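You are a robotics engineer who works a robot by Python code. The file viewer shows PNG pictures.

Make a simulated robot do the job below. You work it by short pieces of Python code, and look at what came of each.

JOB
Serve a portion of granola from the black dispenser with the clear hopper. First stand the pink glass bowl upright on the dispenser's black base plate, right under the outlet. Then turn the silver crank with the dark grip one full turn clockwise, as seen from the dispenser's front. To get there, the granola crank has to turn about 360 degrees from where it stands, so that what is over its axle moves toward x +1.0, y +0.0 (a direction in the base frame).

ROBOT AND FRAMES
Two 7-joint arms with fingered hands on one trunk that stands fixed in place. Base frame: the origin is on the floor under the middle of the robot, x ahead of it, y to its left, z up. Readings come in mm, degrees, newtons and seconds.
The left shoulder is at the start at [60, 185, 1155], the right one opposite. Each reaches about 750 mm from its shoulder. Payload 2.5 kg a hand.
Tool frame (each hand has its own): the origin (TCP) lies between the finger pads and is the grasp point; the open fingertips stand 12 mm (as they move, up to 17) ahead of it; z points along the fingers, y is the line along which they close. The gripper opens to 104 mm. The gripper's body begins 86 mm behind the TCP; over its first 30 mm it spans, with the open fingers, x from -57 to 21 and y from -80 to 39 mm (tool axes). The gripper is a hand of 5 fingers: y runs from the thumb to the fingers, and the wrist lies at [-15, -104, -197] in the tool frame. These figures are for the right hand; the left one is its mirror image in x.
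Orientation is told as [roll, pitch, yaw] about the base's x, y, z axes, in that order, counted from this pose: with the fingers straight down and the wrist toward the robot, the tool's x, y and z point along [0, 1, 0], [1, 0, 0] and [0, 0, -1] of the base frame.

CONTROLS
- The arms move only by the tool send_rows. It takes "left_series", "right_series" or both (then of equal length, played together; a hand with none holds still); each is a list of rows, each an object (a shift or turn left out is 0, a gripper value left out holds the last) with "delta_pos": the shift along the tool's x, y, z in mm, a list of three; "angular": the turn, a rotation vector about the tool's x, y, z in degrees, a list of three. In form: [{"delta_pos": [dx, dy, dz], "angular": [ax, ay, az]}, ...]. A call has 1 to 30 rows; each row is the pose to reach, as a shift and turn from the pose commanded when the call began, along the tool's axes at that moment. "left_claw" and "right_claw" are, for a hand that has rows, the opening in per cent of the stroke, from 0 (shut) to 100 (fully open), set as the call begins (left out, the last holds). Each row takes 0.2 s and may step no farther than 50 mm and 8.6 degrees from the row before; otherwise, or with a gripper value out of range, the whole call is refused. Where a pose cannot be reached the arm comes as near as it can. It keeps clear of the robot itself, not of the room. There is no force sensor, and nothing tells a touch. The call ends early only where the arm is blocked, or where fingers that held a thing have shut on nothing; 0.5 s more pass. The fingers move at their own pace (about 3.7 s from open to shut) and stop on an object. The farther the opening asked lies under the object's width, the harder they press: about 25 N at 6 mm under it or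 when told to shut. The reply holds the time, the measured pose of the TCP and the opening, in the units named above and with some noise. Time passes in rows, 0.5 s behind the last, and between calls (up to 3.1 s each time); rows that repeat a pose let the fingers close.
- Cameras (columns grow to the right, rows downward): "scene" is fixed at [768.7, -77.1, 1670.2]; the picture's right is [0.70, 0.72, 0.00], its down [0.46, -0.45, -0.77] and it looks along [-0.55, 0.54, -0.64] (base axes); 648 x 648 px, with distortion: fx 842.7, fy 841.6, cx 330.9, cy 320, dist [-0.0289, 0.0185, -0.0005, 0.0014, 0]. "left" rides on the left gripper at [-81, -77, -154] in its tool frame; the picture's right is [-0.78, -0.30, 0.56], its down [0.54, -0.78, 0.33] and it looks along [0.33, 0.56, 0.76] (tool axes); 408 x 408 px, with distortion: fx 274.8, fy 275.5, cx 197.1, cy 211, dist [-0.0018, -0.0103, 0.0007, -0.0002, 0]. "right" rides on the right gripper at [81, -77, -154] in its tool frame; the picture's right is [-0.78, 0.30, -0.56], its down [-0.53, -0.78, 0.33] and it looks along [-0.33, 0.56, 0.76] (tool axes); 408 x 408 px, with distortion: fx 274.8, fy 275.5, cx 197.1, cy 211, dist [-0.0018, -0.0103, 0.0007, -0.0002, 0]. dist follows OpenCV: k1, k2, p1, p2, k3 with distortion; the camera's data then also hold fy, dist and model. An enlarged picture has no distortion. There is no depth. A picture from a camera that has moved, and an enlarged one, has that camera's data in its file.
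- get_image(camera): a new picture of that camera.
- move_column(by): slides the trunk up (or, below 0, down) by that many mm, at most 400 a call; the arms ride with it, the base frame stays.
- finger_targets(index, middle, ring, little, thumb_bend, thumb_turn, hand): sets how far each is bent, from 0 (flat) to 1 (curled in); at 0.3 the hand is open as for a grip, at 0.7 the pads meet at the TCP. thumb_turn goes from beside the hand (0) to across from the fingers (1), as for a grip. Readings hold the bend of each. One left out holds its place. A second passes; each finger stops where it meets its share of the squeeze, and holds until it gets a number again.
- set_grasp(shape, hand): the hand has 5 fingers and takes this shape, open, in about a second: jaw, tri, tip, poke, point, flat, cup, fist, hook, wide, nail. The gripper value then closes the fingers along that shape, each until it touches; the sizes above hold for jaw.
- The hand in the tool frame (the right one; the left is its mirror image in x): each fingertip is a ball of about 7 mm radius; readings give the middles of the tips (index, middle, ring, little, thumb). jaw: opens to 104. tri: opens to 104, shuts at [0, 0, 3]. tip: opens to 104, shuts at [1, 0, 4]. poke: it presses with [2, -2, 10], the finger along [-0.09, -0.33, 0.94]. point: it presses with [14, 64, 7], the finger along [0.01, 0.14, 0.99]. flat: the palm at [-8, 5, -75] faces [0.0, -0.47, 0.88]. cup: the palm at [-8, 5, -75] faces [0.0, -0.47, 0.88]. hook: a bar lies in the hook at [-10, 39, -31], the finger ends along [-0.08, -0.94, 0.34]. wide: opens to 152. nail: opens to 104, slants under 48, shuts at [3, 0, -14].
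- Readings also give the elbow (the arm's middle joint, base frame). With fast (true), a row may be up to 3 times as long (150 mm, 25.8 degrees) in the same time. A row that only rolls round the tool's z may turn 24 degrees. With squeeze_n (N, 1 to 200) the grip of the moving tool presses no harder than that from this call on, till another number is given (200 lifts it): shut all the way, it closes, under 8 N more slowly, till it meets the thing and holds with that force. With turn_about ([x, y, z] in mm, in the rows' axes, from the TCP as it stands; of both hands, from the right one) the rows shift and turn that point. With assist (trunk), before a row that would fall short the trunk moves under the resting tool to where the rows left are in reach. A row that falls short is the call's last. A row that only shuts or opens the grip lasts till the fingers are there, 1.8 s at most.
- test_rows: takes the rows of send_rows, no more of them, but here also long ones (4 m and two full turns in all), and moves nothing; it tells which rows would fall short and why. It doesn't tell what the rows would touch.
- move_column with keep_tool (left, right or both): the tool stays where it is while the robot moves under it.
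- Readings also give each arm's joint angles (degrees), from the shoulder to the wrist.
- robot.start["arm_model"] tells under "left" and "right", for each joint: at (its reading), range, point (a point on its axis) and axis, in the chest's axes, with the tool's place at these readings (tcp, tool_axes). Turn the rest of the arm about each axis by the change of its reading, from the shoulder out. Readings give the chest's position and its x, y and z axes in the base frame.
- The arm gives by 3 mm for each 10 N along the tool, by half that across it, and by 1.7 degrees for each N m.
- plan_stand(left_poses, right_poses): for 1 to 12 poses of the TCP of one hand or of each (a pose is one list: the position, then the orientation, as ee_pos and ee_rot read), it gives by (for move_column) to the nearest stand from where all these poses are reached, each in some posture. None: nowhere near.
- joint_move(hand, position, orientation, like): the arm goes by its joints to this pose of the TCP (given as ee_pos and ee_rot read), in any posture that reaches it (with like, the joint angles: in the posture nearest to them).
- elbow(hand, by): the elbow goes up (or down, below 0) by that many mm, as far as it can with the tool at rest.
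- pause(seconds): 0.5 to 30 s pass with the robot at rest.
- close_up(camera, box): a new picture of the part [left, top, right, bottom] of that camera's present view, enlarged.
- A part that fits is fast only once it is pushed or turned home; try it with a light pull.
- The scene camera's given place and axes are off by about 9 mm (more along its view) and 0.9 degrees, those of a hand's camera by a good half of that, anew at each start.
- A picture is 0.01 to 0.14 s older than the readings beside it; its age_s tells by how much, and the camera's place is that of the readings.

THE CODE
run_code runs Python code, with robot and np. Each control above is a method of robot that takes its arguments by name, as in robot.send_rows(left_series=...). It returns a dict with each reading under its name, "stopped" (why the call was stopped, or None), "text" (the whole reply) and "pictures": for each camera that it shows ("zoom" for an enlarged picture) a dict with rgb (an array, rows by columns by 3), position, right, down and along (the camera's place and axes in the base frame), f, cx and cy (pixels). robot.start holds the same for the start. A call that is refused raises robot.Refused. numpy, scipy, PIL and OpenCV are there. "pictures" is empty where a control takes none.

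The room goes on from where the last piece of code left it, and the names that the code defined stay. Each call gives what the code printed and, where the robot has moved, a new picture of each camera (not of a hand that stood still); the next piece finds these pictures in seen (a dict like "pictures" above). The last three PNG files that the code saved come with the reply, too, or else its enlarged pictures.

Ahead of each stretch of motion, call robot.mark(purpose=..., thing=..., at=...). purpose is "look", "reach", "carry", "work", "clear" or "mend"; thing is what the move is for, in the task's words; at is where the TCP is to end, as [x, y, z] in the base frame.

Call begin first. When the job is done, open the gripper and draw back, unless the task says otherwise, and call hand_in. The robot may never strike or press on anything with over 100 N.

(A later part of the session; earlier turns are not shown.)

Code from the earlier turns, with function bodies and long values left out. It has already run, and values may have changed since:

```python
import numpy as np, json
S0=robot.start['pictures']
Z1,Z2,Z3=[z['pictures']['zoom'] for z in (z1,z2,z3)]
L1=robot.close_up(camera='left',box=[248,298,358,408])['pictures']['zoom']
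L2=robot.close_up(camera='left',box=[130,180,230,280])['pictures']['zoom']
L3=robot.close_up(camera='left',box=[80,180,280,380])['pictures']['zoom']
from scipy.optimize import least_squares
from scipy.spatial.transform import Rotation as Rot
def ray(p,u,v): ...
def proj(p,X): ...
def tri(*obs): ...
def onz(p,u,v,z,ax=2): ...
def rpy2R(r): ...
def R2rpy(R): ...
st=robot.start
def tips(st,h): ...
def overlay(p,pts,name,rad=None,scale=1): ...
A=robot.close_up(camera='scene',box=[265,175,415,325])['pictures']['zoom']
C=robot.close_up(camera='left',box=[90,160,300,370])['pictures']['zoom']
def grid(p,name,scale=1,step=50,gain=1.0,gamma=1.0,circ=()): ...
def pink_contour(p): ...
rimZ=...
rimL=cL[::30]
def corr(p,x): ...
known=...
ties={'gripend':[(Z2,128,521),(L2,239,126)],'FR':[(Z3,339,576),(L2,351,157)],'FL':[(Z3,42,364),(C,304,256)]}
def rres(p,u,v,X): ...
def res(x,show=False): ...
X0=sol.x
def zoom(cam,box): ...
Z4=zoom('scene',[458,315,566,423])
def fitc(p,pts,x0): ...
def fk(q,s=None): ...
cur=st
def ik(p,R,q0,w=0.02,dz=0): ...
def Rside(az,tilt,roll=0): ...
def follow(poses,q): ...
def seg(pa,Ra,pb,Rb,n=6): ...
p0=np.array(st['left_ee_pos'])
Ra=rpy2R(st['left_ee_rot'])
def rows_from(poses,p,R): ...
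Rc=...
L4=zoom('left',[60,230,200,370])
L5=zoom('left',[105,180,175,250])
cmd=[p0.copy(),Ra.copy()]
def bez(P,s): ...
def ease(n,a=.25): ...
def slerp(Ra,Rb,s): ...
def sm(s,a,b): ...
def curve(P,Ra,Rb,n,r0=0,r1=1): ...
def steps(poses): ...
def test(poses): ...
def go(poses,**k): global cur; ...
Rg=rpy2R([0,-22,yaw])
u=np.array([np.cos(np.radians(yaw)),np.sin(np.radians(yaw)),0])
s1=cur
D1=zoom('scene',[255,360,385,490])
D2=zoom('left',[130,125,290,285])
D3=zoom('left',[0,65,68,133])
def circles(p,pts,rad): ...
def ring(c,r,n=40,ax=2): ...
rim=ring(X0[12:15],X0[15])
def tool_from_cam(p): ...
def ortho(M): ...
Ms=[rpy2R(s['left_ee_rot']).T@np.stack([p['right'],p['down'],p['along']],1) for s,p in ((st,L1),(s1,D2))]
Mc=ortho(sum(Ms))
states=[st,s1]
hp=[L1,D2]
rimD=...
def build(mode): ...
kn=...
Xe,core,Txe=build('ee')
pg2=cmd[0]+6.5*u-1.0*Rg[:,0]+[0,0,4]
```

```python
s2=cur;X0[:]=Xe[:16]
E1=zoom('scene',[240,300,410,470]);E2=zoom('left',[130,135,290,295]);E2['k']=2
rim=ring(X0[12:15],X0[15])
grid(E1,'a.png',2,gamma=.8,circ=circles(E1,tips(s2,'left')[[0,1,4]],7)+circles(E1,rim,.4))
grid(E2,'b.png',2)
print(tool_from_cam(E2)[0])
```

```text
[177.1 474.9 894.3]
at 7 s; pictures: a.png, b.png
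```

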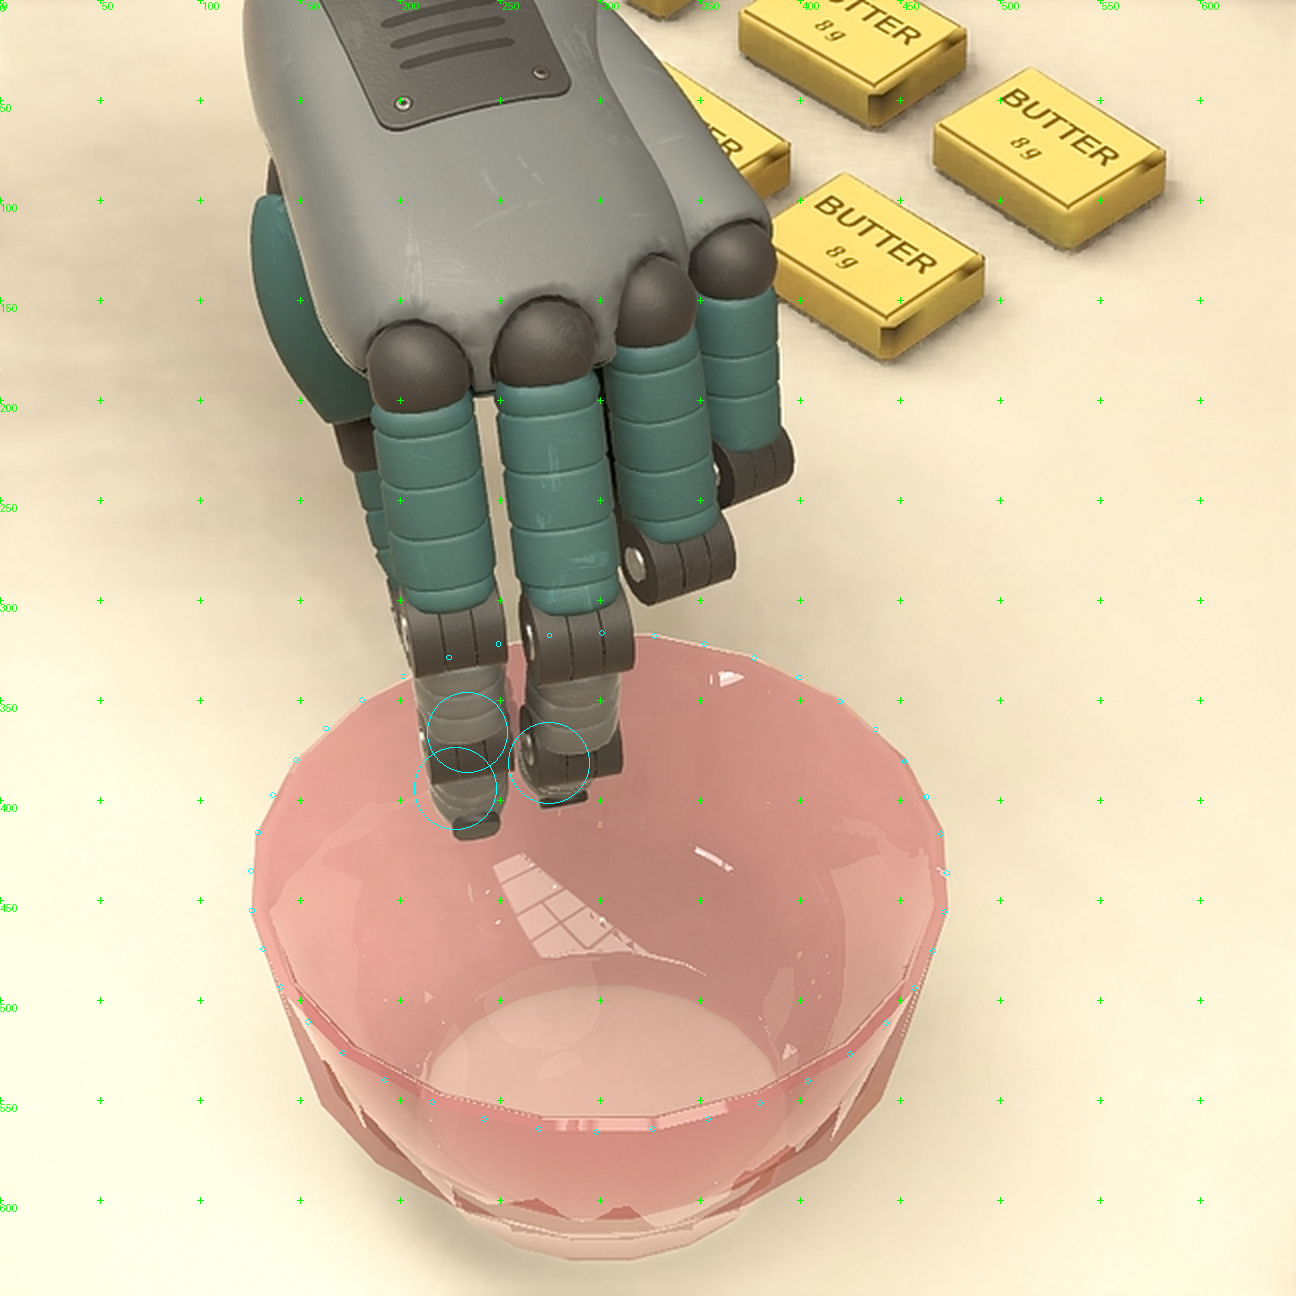

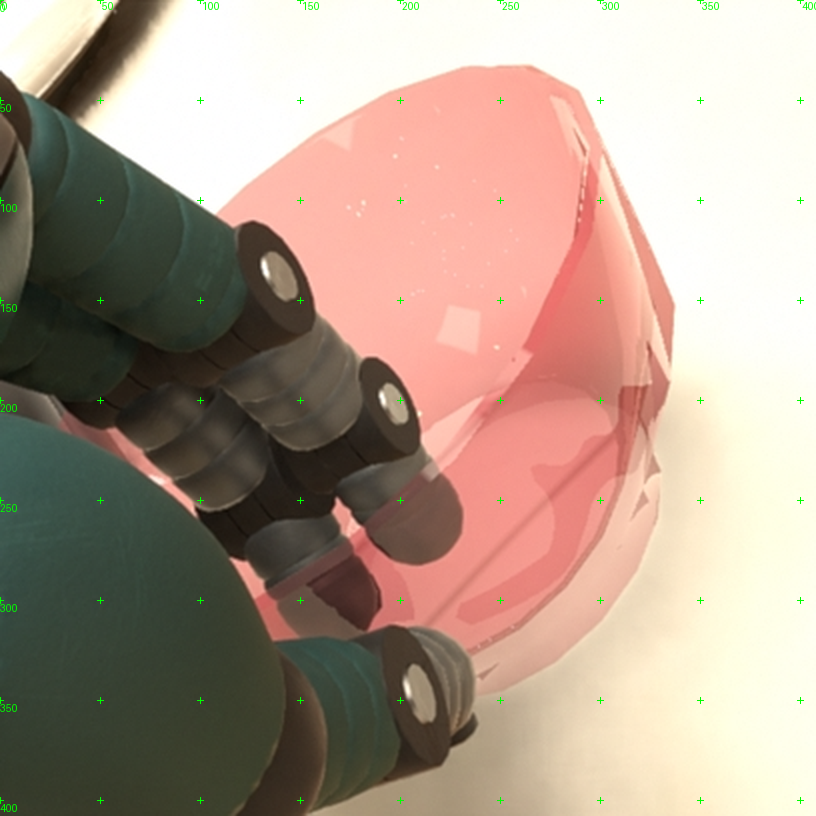

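```python
def intool(p,t,R):
    q=corr(p,X0);q=dict(q);q['position']=R.T@(q['position']-t)
    for k in('right','down','along'): q[k]=R.T@q[k]
    return q
tA=intool(A,p0,Ra);tE=intool(E1,np.array([176.8,476,894.3]),Rg)
for n,a,b in [('idx kn',(327,183),(210,183)),('mid kn',(420,152),(272,173)),('ring kn',(458,100),(325,152)),('lit kn',(484,57),(367,131))]: print(n,tri((tA,*a),(tE,*b)))
c1,c3,c4=[corr(p,X0) for p in (Z1,Z3,Z4)];bc=X0[12:14]
# bowl foot: front edge chord gives the radius
for z in (850,852,854,856):
    P=np.array([onz(c1,a,b,z) for a,b in [(262,514),(298,523),(339,523),(376,513)]]);print(z,np.linalg.norm(P[:,:2]-bc,axis=1),np.linalg.norm(np.diff(P,axis=0),axis=1).mean()/2/np.sin(np.radians(9)))
print('plate top',[onz(c3,a,b,863.5) for a,b in [(42,362),(340,574),(624,277)]],'front bottom edge',[onz(c3,a,b,502,1) for a,b in [(36,381),(325,587)]])
xm=431.2
f=onz(c4,379,419,xm,0);print('outlet',f+[0,30.2,0],'hub',onz(c4,295,246,xm,0),'grip',onz(c4,72,575,xm,0))
cb=Rg.T@(np.r_[bc,910]-np.array([176.8,476,894.3]));print('rim centre in tool',cb)
for yw in (-5,5,15,25):
    Rp=rpy2R([0,-22,yw]);pp=np.array([xm,f[1]+30.2,920])-Rp@cb
    P=seg(cmd[0],Rg,cmd[0]+[0,0,35],Rg,2)+seg(cmd[0]+[0,0,35],Rg,pp+[0,0,15],Rp,8)+[(pp,Rp)]+seg(pp+[-30,-10,50],Rp,[431,440,1050],Rc,8)
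    o=follow(P,np.array(cur['left_joint angles']));print(yw,pp,[o[i][0] for i in (5,10,14,18)],max(e for q,e in o));test(P)
```

```text
idx kn (array([-10.7,  28.1, -78.5]), [np.float64(0.7), np.float64(0.7)])
mid kn (array([  8.9,  35.9, -80.4]), [np.float64(0.2), np.float64(0.2)])
ring kn (array([ 30.4,  27. , -80.1]), [np.float64(0.1), np.float64(0.1)])
lit kn (array([ 48.1,  18.6, -80.5]), [np.float64(0.6), np.float64(0.6)])
850 [31.4 31.5 31.6 31.7] 32.33960914371482
852 [33.  33.2 33.4 33.2] 32.26060841163213
854 [34.6 35.  35.1 34.8] 32.18160767954938
856 [36.2 36.7 36.8 36.4] 32.102606947466704
plate top [array([345.7, 505.9, 863.5]), array([516.5, 505.9, 863.5]), array([515.7, 755.4, 863.5])] front bottom edge [array([346.2, 502. , 853.3]), array([513. , 502. , 854.4])]
outlet [ 431.2  599.1 1023.4] hub [ 431.2  526.2 1092.9] grip [ 431.2  470.7 1052.1]
rim centre in tool [ 0.9 54.3  5. ]
-5 [379.1 602.8 904.3] [array([ 124.9,  126.8, -113.1,   80.9,  122.6,  -63.8,  -69.3]), array([ 132. ,   99.9, -147. ,   54.8,  155.7,  -45.3,  -82.3]), array([ 116.9,  109.9, -115.8,  122.2,   29.6,  -54.7,   10.7]), array([ 103.7,   65.6, -127.8,  122.1,   -0.7, -107.7,   25.6])] 0.07990291201876129
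(np.float64(71.25394770899004), np.float64(11.640497587235958)) every row is in reach
left fingertips at the last pose, as now bent (base frame): [[439.0, 443.0, 1041.0], [436.0, 444.0, 1058.0], [422.0, 383.0, 1075.0], [421.0, 377.0, 1086.0], [418.0, 443.0, 1050.0]]
5 [379.3 593.7 904.3] [array([ 122.8,  130.1, -112.1,   87.6,  119.3,  -57.7,  -63.1]), array([ 133.9,  111.5, -135. ,   72. ,  120.7,  -34.9,  -53.2]), array([ 130.1,  110.2, -127.9,  124.3,   22.4,  -62.4,   15.4]), array([ 112.3,   62. , -138.7,  122.1,    3.8, -107.6,   31.4])] 0.02252597611335194
(np.float64(70.80210610681243), np.float64(11.406484517269156)) every row is in reach
left fingertips at the last pose, as now bent (base frame): [[439.0, 443.0, 1041.0], [436.0, 444.0, 1058.0], [422.0, 383.0, 1075.0], [421.0, 377.0, 1086.0], [418.0, 443.0, 1050.0]]
15 [381.  584.8 904.3] [array([ 120.5,  132.9, -111.6,   93.8,  115.4,  -51.5,  -56.2]), array([ 118. ,  111.3, -127.9,   84.8,   99.6,  -20. ,  -21.2]), array([ 122.9,  104.9, -126.2,  125.7,   16.4,  -67.6,   28.4]), array([ 109.7,   63.2, -135.4,  122.1,    2.4, -107.7,   29.5])] 0.02091252991203354
(np.float64(70.42934238784109), np.float64(11.276692190047676)) every row is in reach
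left fingertips at the last pose, as now bent (base frame): [[439.0, 443.0, 1041.0], [436.0, 444.0, 1058.0], [422.0, 383.0, 1075.0], [421.0, 377.0, 1086.0], [418.0, 443.0, 1050.0]]
25 [384.2 576.3 904.3] [array([ 118. ,  134.9, -111.7,   99.6,  110.5,  -45.1,  -48.3]), array([ 131.3,  117.3, -133.5,   94.3,   54.6,  -28.6,   20.3]), array([ 127.2,  100.8, -133.4,  126.1,   12.1,  -74.9,   36.6]), array([ 113.9,   61. , -140.9,  122.1,    4.9, -107.5,   32.7])] 0.016461023713791233
(np.float64(70.14832004431402), np.float64(11.25490761754233)) every row is in reach
left fingertips at the last pose, as now bent (base frame): [[439.0, 443.0, 1041.0], [436.0, 444.0, 1058.0], [422.0, 383.0, 1075.0], [421.0, 377.0, 1086.0], [418.0, 443.0, 1050.0]]
at 7 s; pictures: scene
```

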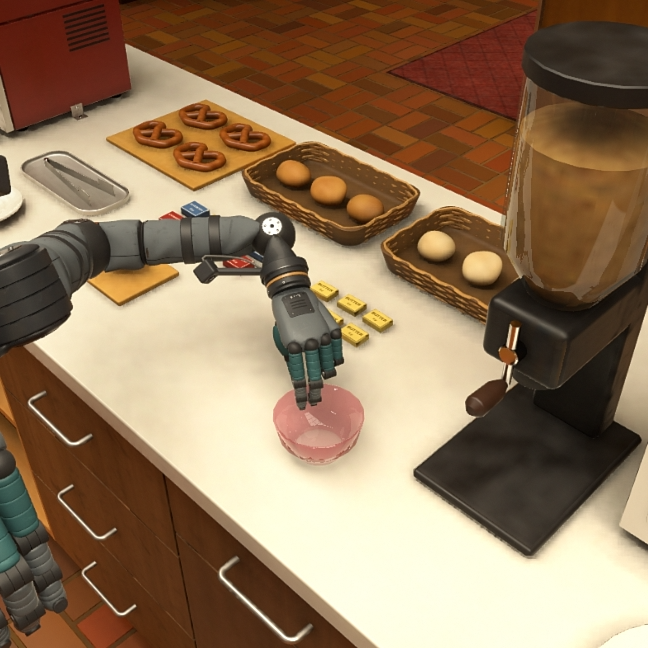

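```python
off=np.array([176.8,476,894.3])-cmd[0]; print(off)
Rp=rpy2R([0,-22,5]);pp=np.array([431.2,599.1,922])-Rp@cb-off
Rm=rpy2R([0,-22,-6]);pm=np.array([308,540,910+36])-Rm@cb-off
path=curve([cmd[0],cmd[0]+[0,0,40],pm+[-55,-40,2],pm],Rg,Rm,10,.15,1)
if test(path):
    robot.mark(purpose='carry',thing='pink glass bowl',at=pp.tolist())
    r=go(path)
    s3=cur
    F1=zoom('scene',[355,320,505,470]);F2=zoom('left',[130,135,290,295]);F2['k']=3
    t3=cmd[0]+off
    grid(F1,'a.png',2,gamma=.8,circ=circles(F1,t3+np.array(s3['left_fingertips'])[[0,1,4]]@Rm.T,7)+circles(F1,ring(t3+Rm@cb,57.5),.4))
    grid(F2,'b.png',2);print(tool_from_cam(F2)[0])
```

```text
[-2.1  1.1 -1. ]
(np.float64(15.880442538890792), np.float64(3.5107064872722247)) every row is in reach
left fingertips at the last pose, as now bent (base frame): [[266.0, 533.0, 931.0], [266.0, 551.0, 929.0], [232.0, 571.0, 980.0], [230.0, 583.0, 986.0], [248.0, 544.0, 923.0]]
stopped None
aim [258.1 543.5 931.3] [ -0. -22.  -6.]
time: 9.1
left_ee_pos: [258.4, 544.0, 931.0]
left_ee_rot: [0.1, -21.9, -6.3]
left_opening: 0.0
left_shape: tri
left_bend: [0.7, 0.7, 1.0, 1.0, 0.7, 1.0]
left_fingertips: [[-9.4, 6.7, 3.6], [8.6, 7.1, 5.7], [24.4, -4.2, -66.3], [37.5, -6.5, -69.6], [-0.8, -8.0, 3.1]]
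left_joint angles: [119.4, 134.5, -107.1, 90.5, 118.5, -58.0, -61.0]
left_elbow: [-91.0, 391.7, 1060.4]
left joints allow a turn about the tool's z of: [130.0, -30.0]
trunk travel left (down, up): [-710.0, 140.0]
chest position: [1.8, 2.1, 1155.4]
chest axes: [[1.0, 0.0, -0.0018], [0.0, 1.0, -0.0025], [0.0018, 0.0025, 1.0]]
[257.7 542.7 929.8]
at 9 s; pictures: scene, left, a.png, b.png
```

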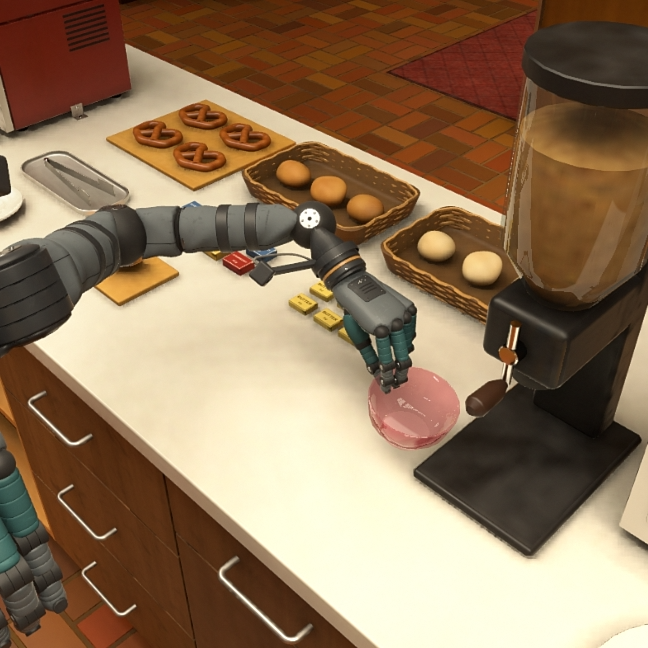

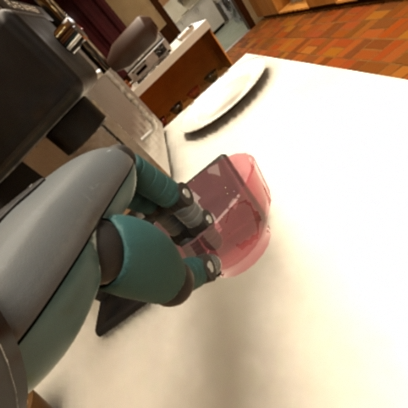

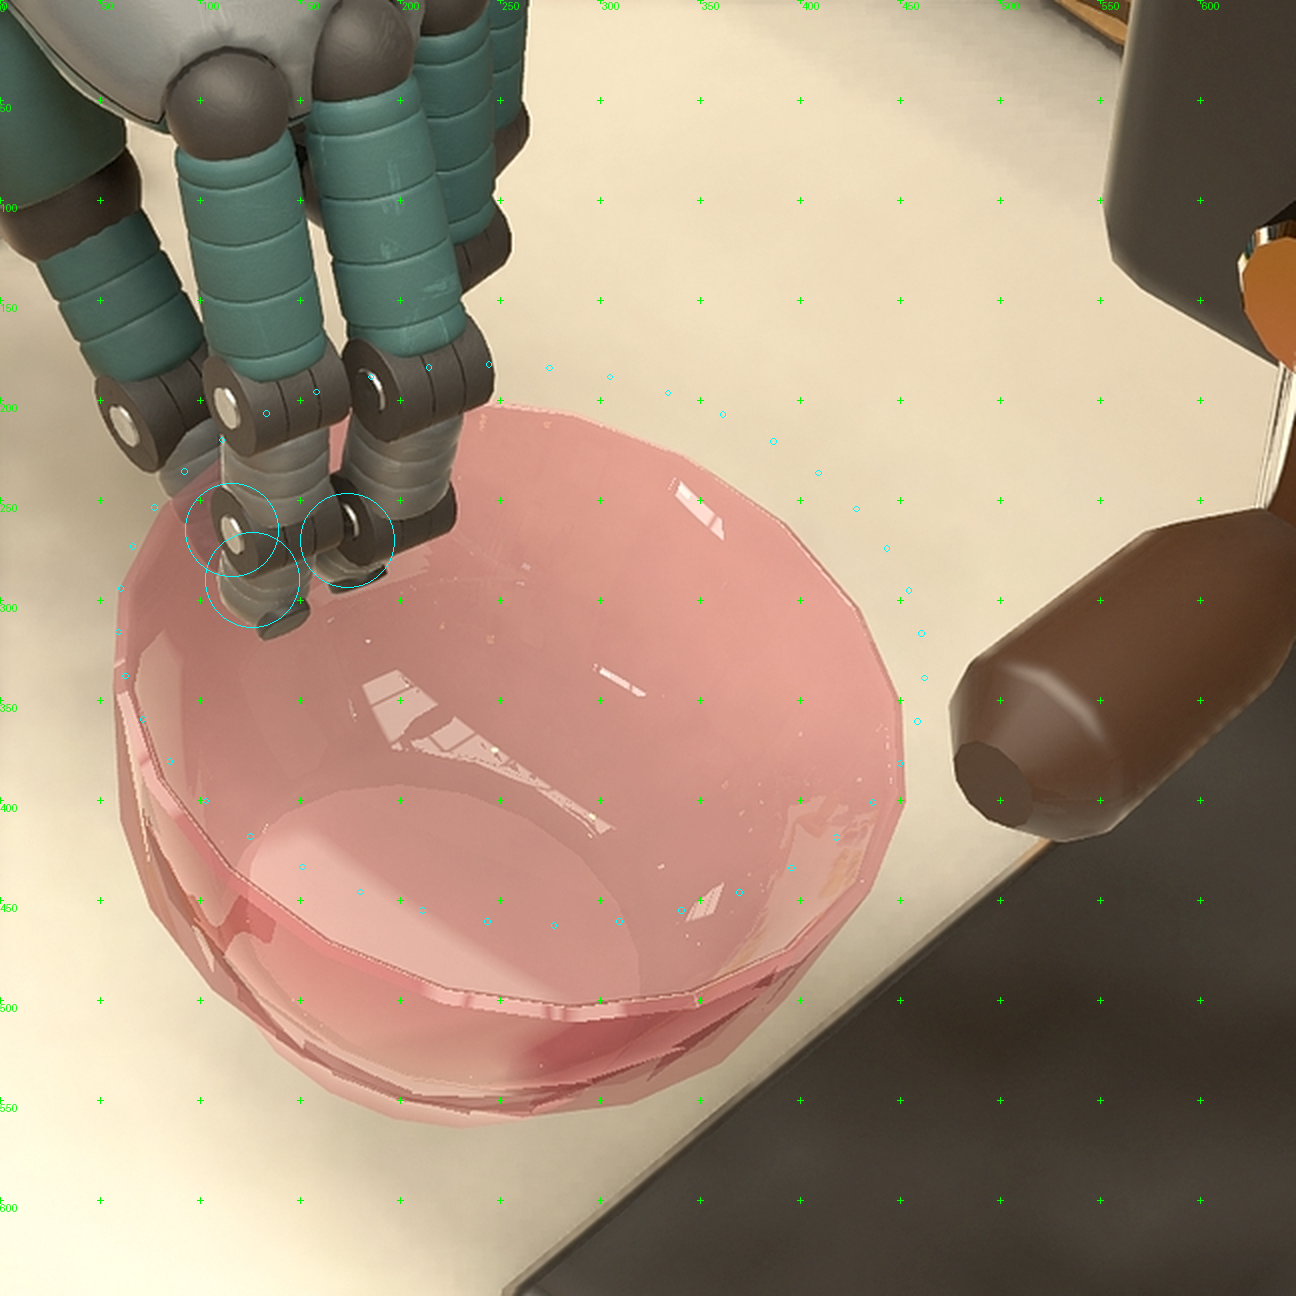

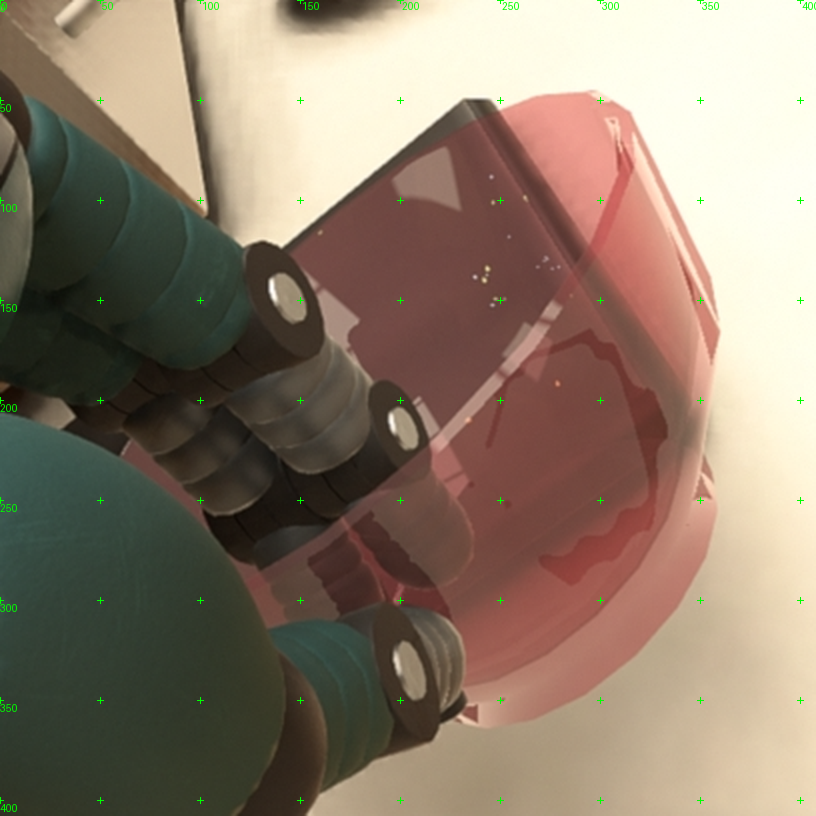

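```python
F3=zoom('left',[35,85,115,165]);F4=zoom('left',[40,0,170,130]);F5=zoom('left',[45,5,115,75])
for p in (F3,F4,F5): p['k']=3
grid(F3,'a.png',2,gamma=.55,circ=circles(F3,ring([431.2,599.1,1023.4],30.2,20),.4))
grid(F4,'b.png',3,gamma=.6,circ=circles(F4,ring([431.2,470.7,1052],6,10,1),.3)+circles(F4,ring([431.2,526.2,1092.9],12,12,1),.3))
grid(F5,'c.png',2,gamma=.6)
rimF1=[(247,202),(286,207),(341,227),(391,260),(429,304),(450,352),(453,401),(435,446),(400,481),(349,504),(288,511),(225,502),(163,478),(110,440),(75,394),(58,343),(60,295),(80,255)]
rimF2=[(175,101),(220,65),(268,47),(297,45),(315,56),(318,82),(306,121),(272,172),(222,226)]
def fitrim(obs,c0):
    def f(x):
        n=np.array([x[3],x[4],1]);n/=np.linalg.norm(n);r=[]
        for q,pts in obs:
            for a,b in pts:
                o,d=ray(q,a,b);P=o+d*((x[:3]-o)@n)/(d@n);r.append(np.linalg.norm(P-x[:3])-57.6)
        return r
    s=least_squares(f,np.r_[c0,0,0]);n=np.array([*s.x[3:],1]);return s.x[:3],n/np.linalg.norm(n),np.abs(s.fun).max()
cc,nn,e=fitrim([(corr(F1,X0),rimF1),(corr(F2,X0),rimF2)],[308,540,936]);print(cc,np.round(nn,3).tolist(),np.degrees(np.arccos(nn[2])),e)
```

```text
[310.1 535.6 937. ] [0.139, 0.009, 0.99] 8.0221252406097 3.477822150891079
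at 9 s; pictures: a.png, b.png, c.png
```

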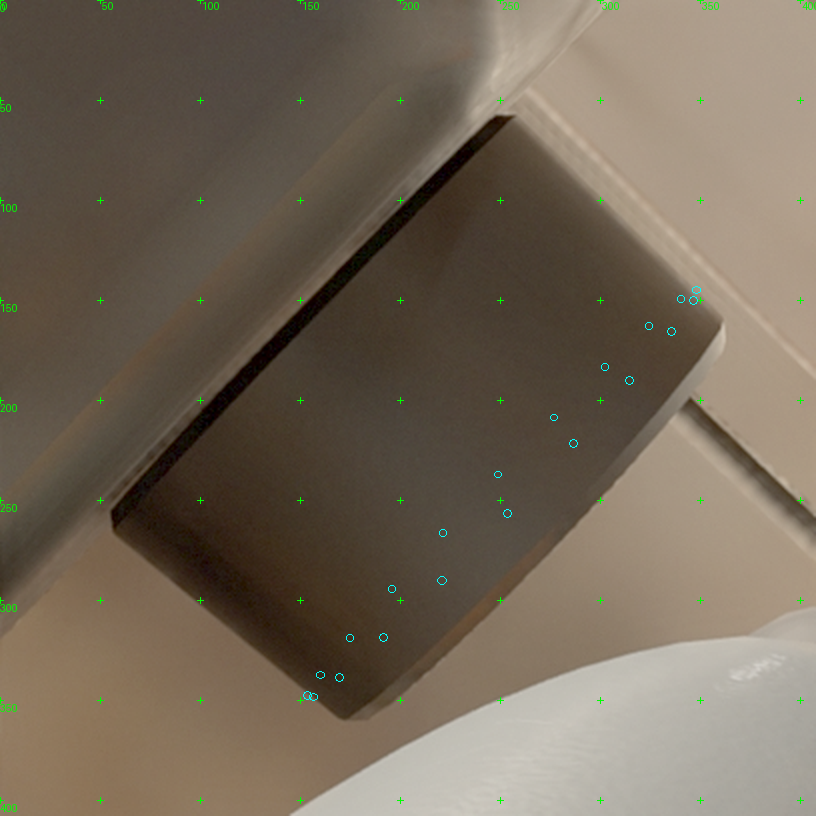

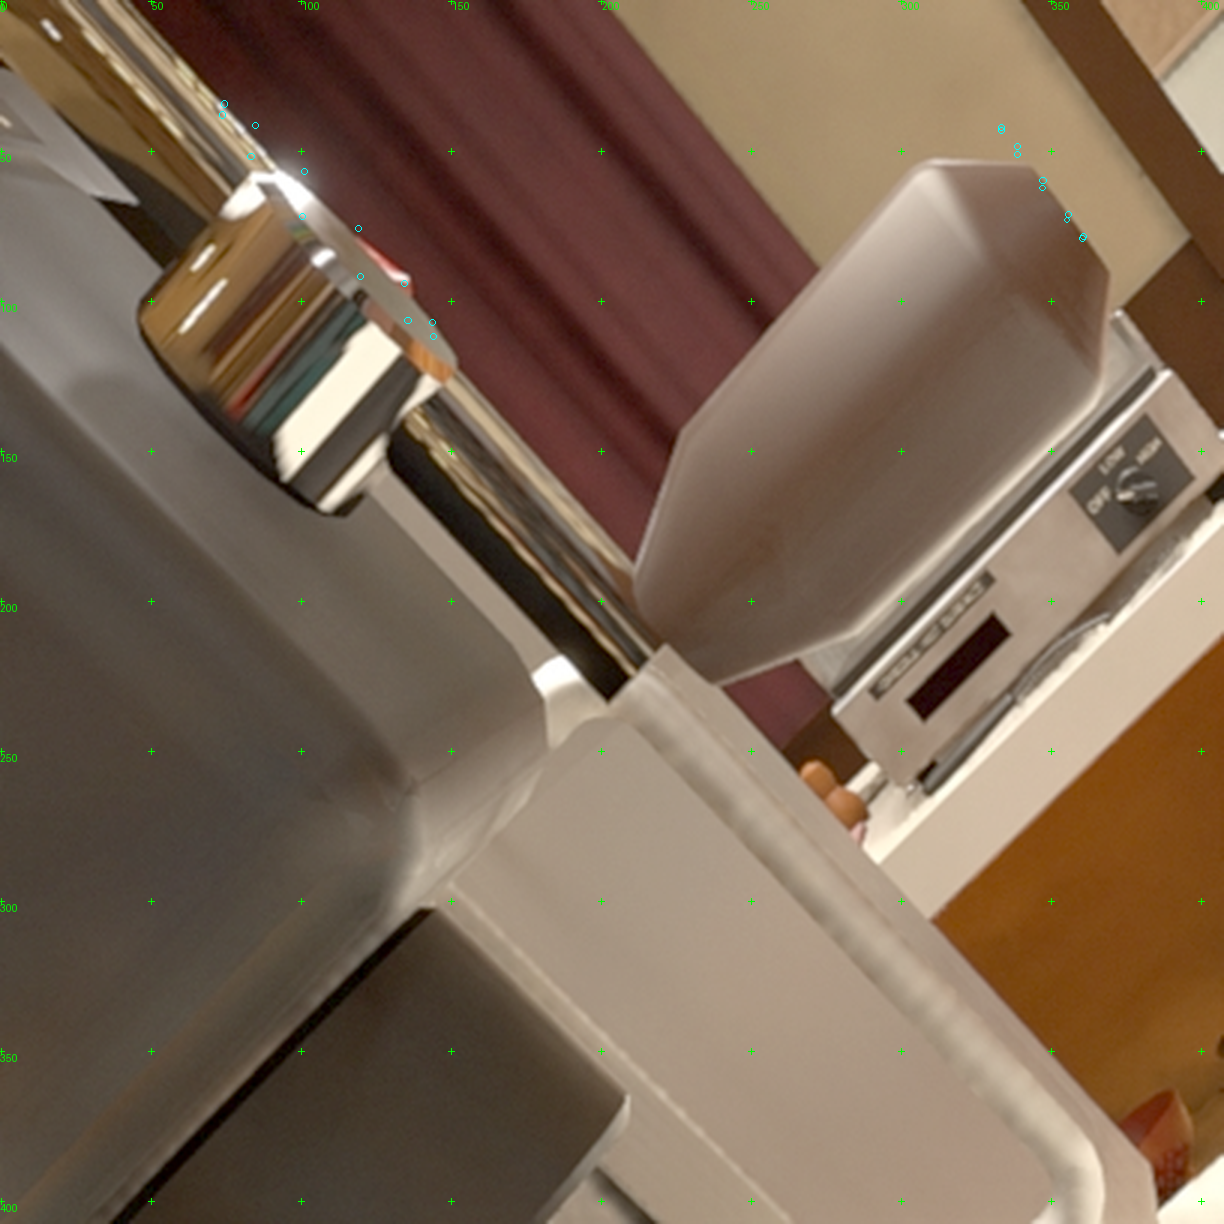

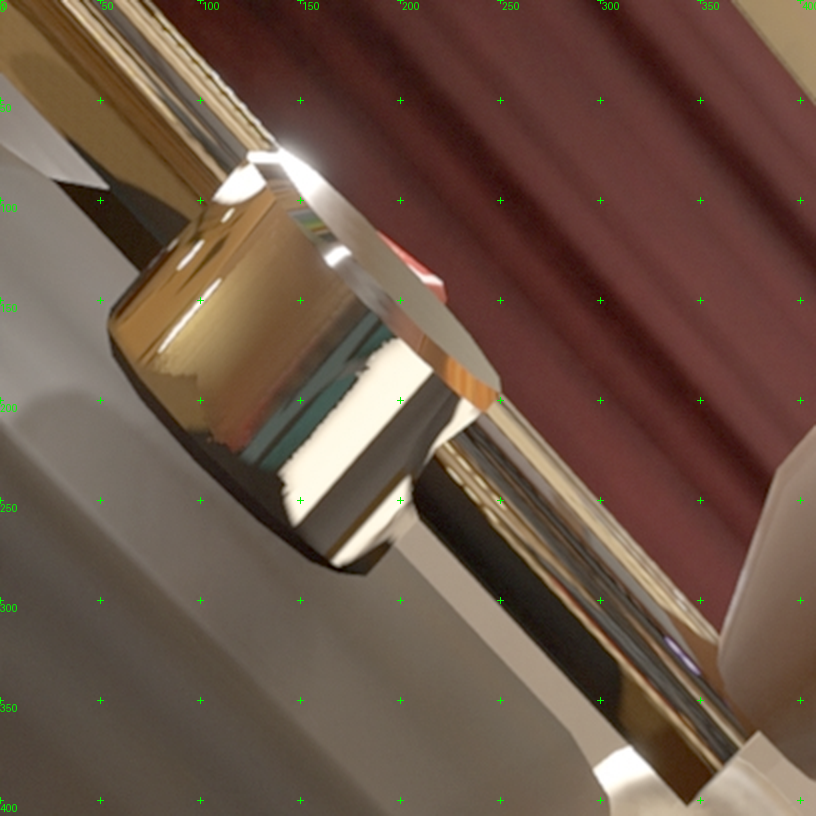

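```python
states=[st,s1,s2,s3];hp=[L1,D2,E2,F2]
Mc=ortho(sum(rpy2R(s['left_ee_rot']).T@np.stack([p['right'],p['down'],p['along']],1) for s,p in zip(states,hp)))
kn+=[(F1,131,291,3,0),(F1,178,272,3,1)]
ties['gripend'].append((F4,356,73));ties['hub']=[(Z4,295,246),(F5,195,138)]
ties['FR'].append((F2,239,52))
Xe,core,Txe=build('ee');Xc,corc,Txc=build('cam')
for X,cor,Tx in ((Xe,core,Txe),(Xc,corc,Txc)):
    cc,nn,e=fitrim([(cor(F1,X),rimF1),(cor(F2,X),rimF2)],[308,540,936]);print(cc,np.round(nn,3).tolist(),np.degrees(np.arccos(nn[2])),e)
    print('scene only',*[np.round(v,3).tolist() for v in fitrim([(cor(F1,X),rimF1)],[308,540,936])])
    print('outlet',onz(cor(F3,X),268,261,431,0),onz(cor(Z4,X),379,419,431,0)+[0,30.2,0])
    for z in (846,848,850,852):
        P=np.array([onz(cor(Z1,X),a,b,z) for a,b in [(262,514),(298,523),(339,523),(376,513)]]);print(z,np.linalg.norm(P[:,:2]-X[12:14],axis=1).mean())
```

```text
ee 27.4 [0.41, -6.52, 9.48, 1.02, 0.86, 0.35, -3.27, 7.75, 0.5, 0.6, -0.26, -0.07, 224.26, 454.79, 909.43, 57.57, -0.18, -0.08, -0.46, -0.04, 0.03, -0.03, -0.21, -0.05, -0.42, -0.05, -0.06, -0.02, -0.0, 0.0, 0.0, -0.0, 0.0, -0.0, 0.34, -0.19, 0.89, 0.01, -0.11, 0.06]
gripend [ 430.8  471.6 1050.7] [0.1 0.1 0.1 0.1]
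FR [516.7 505.1 861.7] [0.1 0.8 0.9]
FL [346.8 505.2 863.3] [0.5 0.5]
hub [ 430.6  527.8 1090.7] [0.1 0.1]
tool [258.7 543.8 931.9]
cam 29.1 [0.4, -5.23, 12.16, 0.98, 0.81, 0.43, -3.49, 7.65, 0.78, 0.57, -0.19, -0.17, 224.57, 452.83, 908.57, 57.35, -0.68, -0.03, 0.04, -0.08, 0.03, 0.03, -0.41, 0.67, -0.5, -0.04, -0.07, -0.02, -0.0, 0.0, 0.0, -0.0, 0.0, -0.0, 0.92, -0.89, 0.62, 0.04, -0.11, 0.02]
gripend [ 430.6  469.9 1049.1] [0.2 0.2 0.1 0.3]
FR [516.2 502.9 860.4] [0.3 0.9 1.1]
FL [346.8 503.  862.4] [0.5 0.5]
hub [ 430.2  526.2 1088.8] [0. 0.]
tool [258.7 541.8 930.5]
[311.7 534.7 938.6] [0.141, 0.017, 0.99] 8.158561517791457 2.874904865506501
scene only [313.539, 532.147, 941.758] [0.152, 0.022, 0.988] 0.768
outlet [ 431.   599.8 1021.8] [ 431.  600. 1022.]
846 28.84245828980189
848 30.460172390219988
850 32.09223014102085
852 33.73663668373539
[311.5 532.7 937.1] [0.142, 0.022, 0.99] 8.283504086187277 2.8227987182834084
scene only [312.25, 531.846, 938.344] [0.153, 0.024, 0.988] 0.768
outlet [ 431.   598.  1019.9] [ 431.   597.5 1020.8]
846 29.33905972420673
848 30.96003961955085
850 32.594596412641735
852 34.24086208263778
at 9 s; pictures: none, as the robot has not moved
```

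```python
t3=np.array([258.7,542.8,931.2]);off=t3-cmd[0]
cb=Rm.T@(np.array([311.6,533.7,937.8])-t3);nb=np.array([.145,.02,.989]);nb/=np.linalg.norm(nb)
ax=np.cross(nb,[0,0,1]);Rl=Rot.from_rotvec(ax/np.linalg.norm(ax)*np.arccos(nb[2])).as_matrix()
Rp=Rot.from_euler('z',10,degrees=True).as_matrix()@Rl@Rm
pp=np.array([430.7,599,920.3])-Rp@cb-off;print(pp,R2rpy(Rp))
path=curve([cmd[0],cmd[0]+[60,30,0],pp+[0,0,27],pp+[0,0,24],pp],Rm,Rp,12,0,.7)
print([o[0] for o in follow(path,np.array(cur['left_joint angles']))[-1:]])
if test(path):
    robot.mark(purpose='carry',thing='pink glass bowl',at=pp.tolist())
    r=go(path);s4=cur
    G1=zoom('scene',[445,370,595,520]);G2=zoom('left',[130,135,290,295]);G2['k']=4
    grid(G1,'a.png',2,gamma=.7,circ=circles(G1,ring([430.7,599,920.7],57.5),.4)+circles(G1,ring([430.7,599,861.7],32.3),.4))
    grid(G2,'b.png',2,gamma=.7);print(tool_from_cam(G2)[0])
```

```text
[377.9 600.  906.4] [  2.3 -30.2   3. ]
[array([ 144.6,  120. , -135.2,   70.7,  121.1,  -37.8,  -65.5])]
(np.float64(15.63922759941505), np.float64(2.4490176029651654)) every row is in reach
left fingertips at the last pose, as now bent (base frame): [[385.0, 591.0, 906.0], [384.0, 608.0, 906.0], [338.0, 620.0, 962.0], [334.0, 632.0, 965.0], [371.0, 599.0, 900.0]]
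stopped None
aim [377.9 600.  906.4] [  2.3 -30.2   3. ]
time: 11.9
left_ee_pos: [377.7, 599.6, 908.7]
left_ee_rot: [2.3, -30.2, 2.6]
left_opening: 0.6
left_shape: tri
left_bend: [0.7, 0.7, 1.0, 1.0, 0.69, 1.0]
left_fingertips: [[-8.1, 7.0, 2.4], [8.0, 6.4, 3.4], [24.4, -4.2, -66.3], [37.5, -6.5, -69.6], [-0.8, -8.0, 3.1]]
left_joint angles: [142.7, 120.2, -133.5, 72.1, 121.3, -37.9, -65.2]
left_elbow: [-5.5, 428.0, 1047.2]
left joints allow a turn about the tool's z of: [30.0, -20.0]
trunk travel left (down, up): [-710.0, 140.0]
chest position: [2.4, 2.7, 1155.6]
chest axes: [[1.0, 0.0001, -0.0016], [-0.0001, 1.0, -0.0019], [0.0016, 0.0019, 1.0]]
[378.3 597.8 908. ]
at 12 s; pictures: scene, left, a.png, b.png
```

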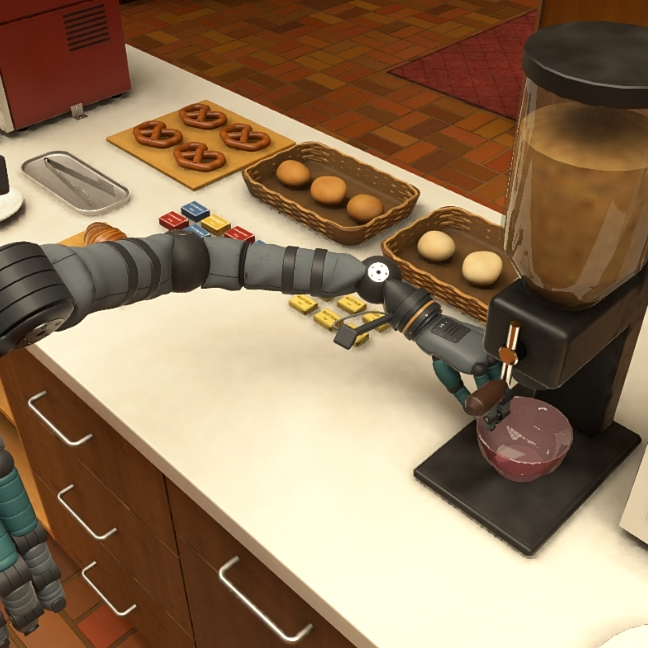

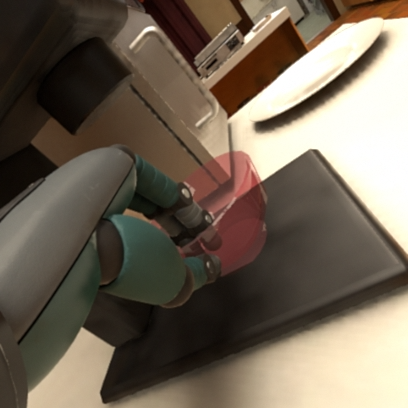

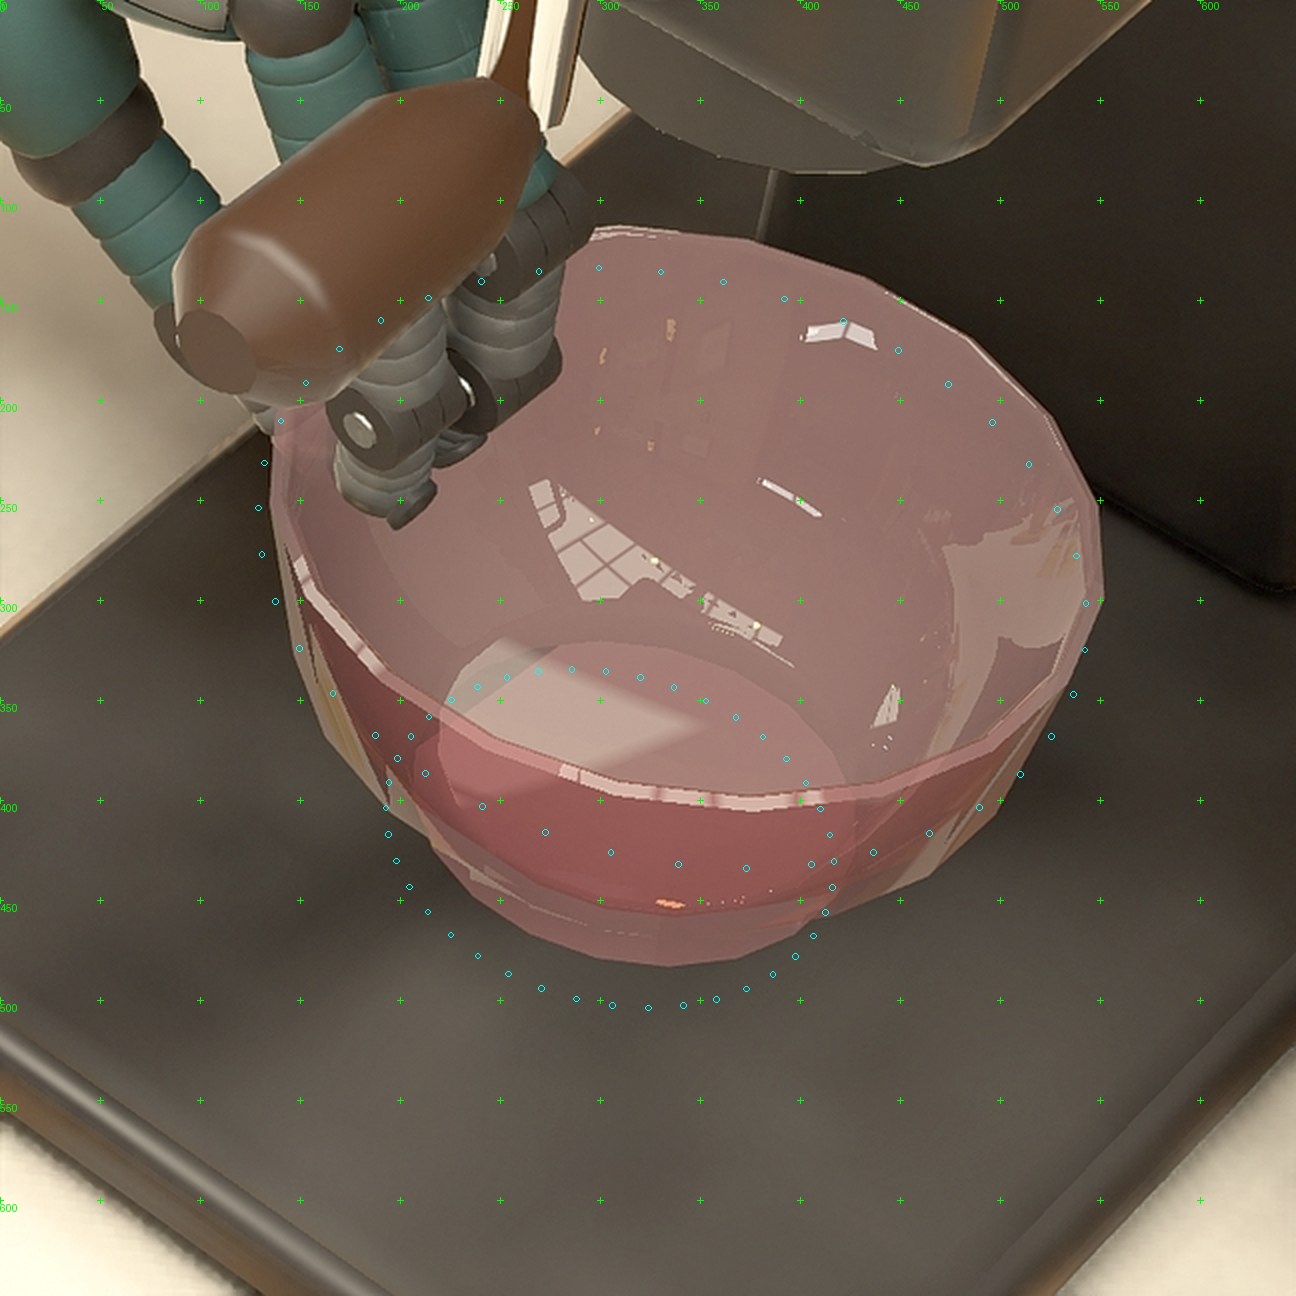

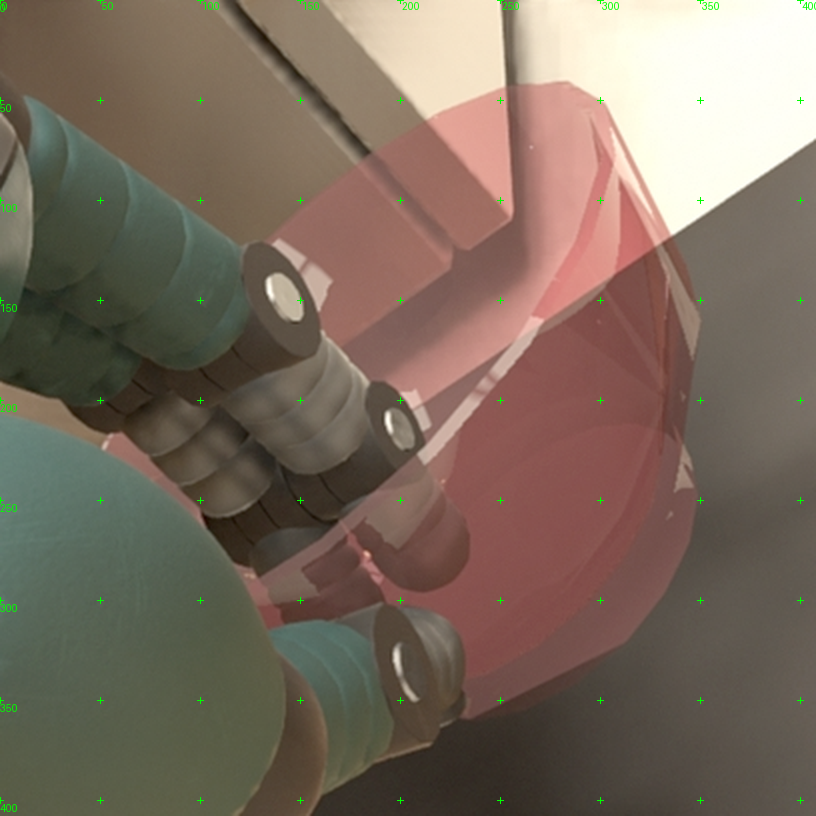

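```python
X0[:]=Xe[:16]
states.append(s4);hp.append(G2)
rimG1=[(310,112),(375,119),(432,138),(485,169),(526,208),(549,253),(552,299),(533,344),(498,375),(444,397),(378,405),(310,398),(245,376),(190,342),(152,298),(135,252)]
rimG2=[(140,113),(180,81),(218,57),(253,43),(283,40),(303,52),(306,75),(297,112),(268,163),(222,220)]
cc,nn,e=fitrim([(corr(G1,X0),rimG1),(corr(G2,X0),rimG2)],[431,600,925]);print(cc,np.round(nn,3).tolist(),e)
print(*[np.round(v,3).tolist() for v in fitrim([(corr(G1,X0),rimG1)],[431,600,925])])
G3=zoom('left',[268,140,408,280+0]);G4=zoom('left',[80,320,168,408]);G5=zoom('left',[25,25,145,145])
for p in (G3,G4,G5): p['k']=4
pl=[[346.8,505.2,862.5],[516.7,505.1,862.5],[346.8,755,862.5]]
grid(G3,'a.png',2,gamma=.6,circ=circles(G3,pl,.5));grid(G4,'b.png',2,gamma=.6,circ=circles(G4,pl,.5));grid(G5,'c.png',2,gamma=.5,circ=circles(G5,ring([431,599,1021],30.2,20),.4))
```

```text
[429.2 602.1 925.5] [-0.039, -0.014, 0.999] 2.6317151864325155
[432.705, 596.039, 933.689] [-0.034, 0.005, 0.999] 0.31
at 12 s; pictures: a.png, b.png, c.png
```

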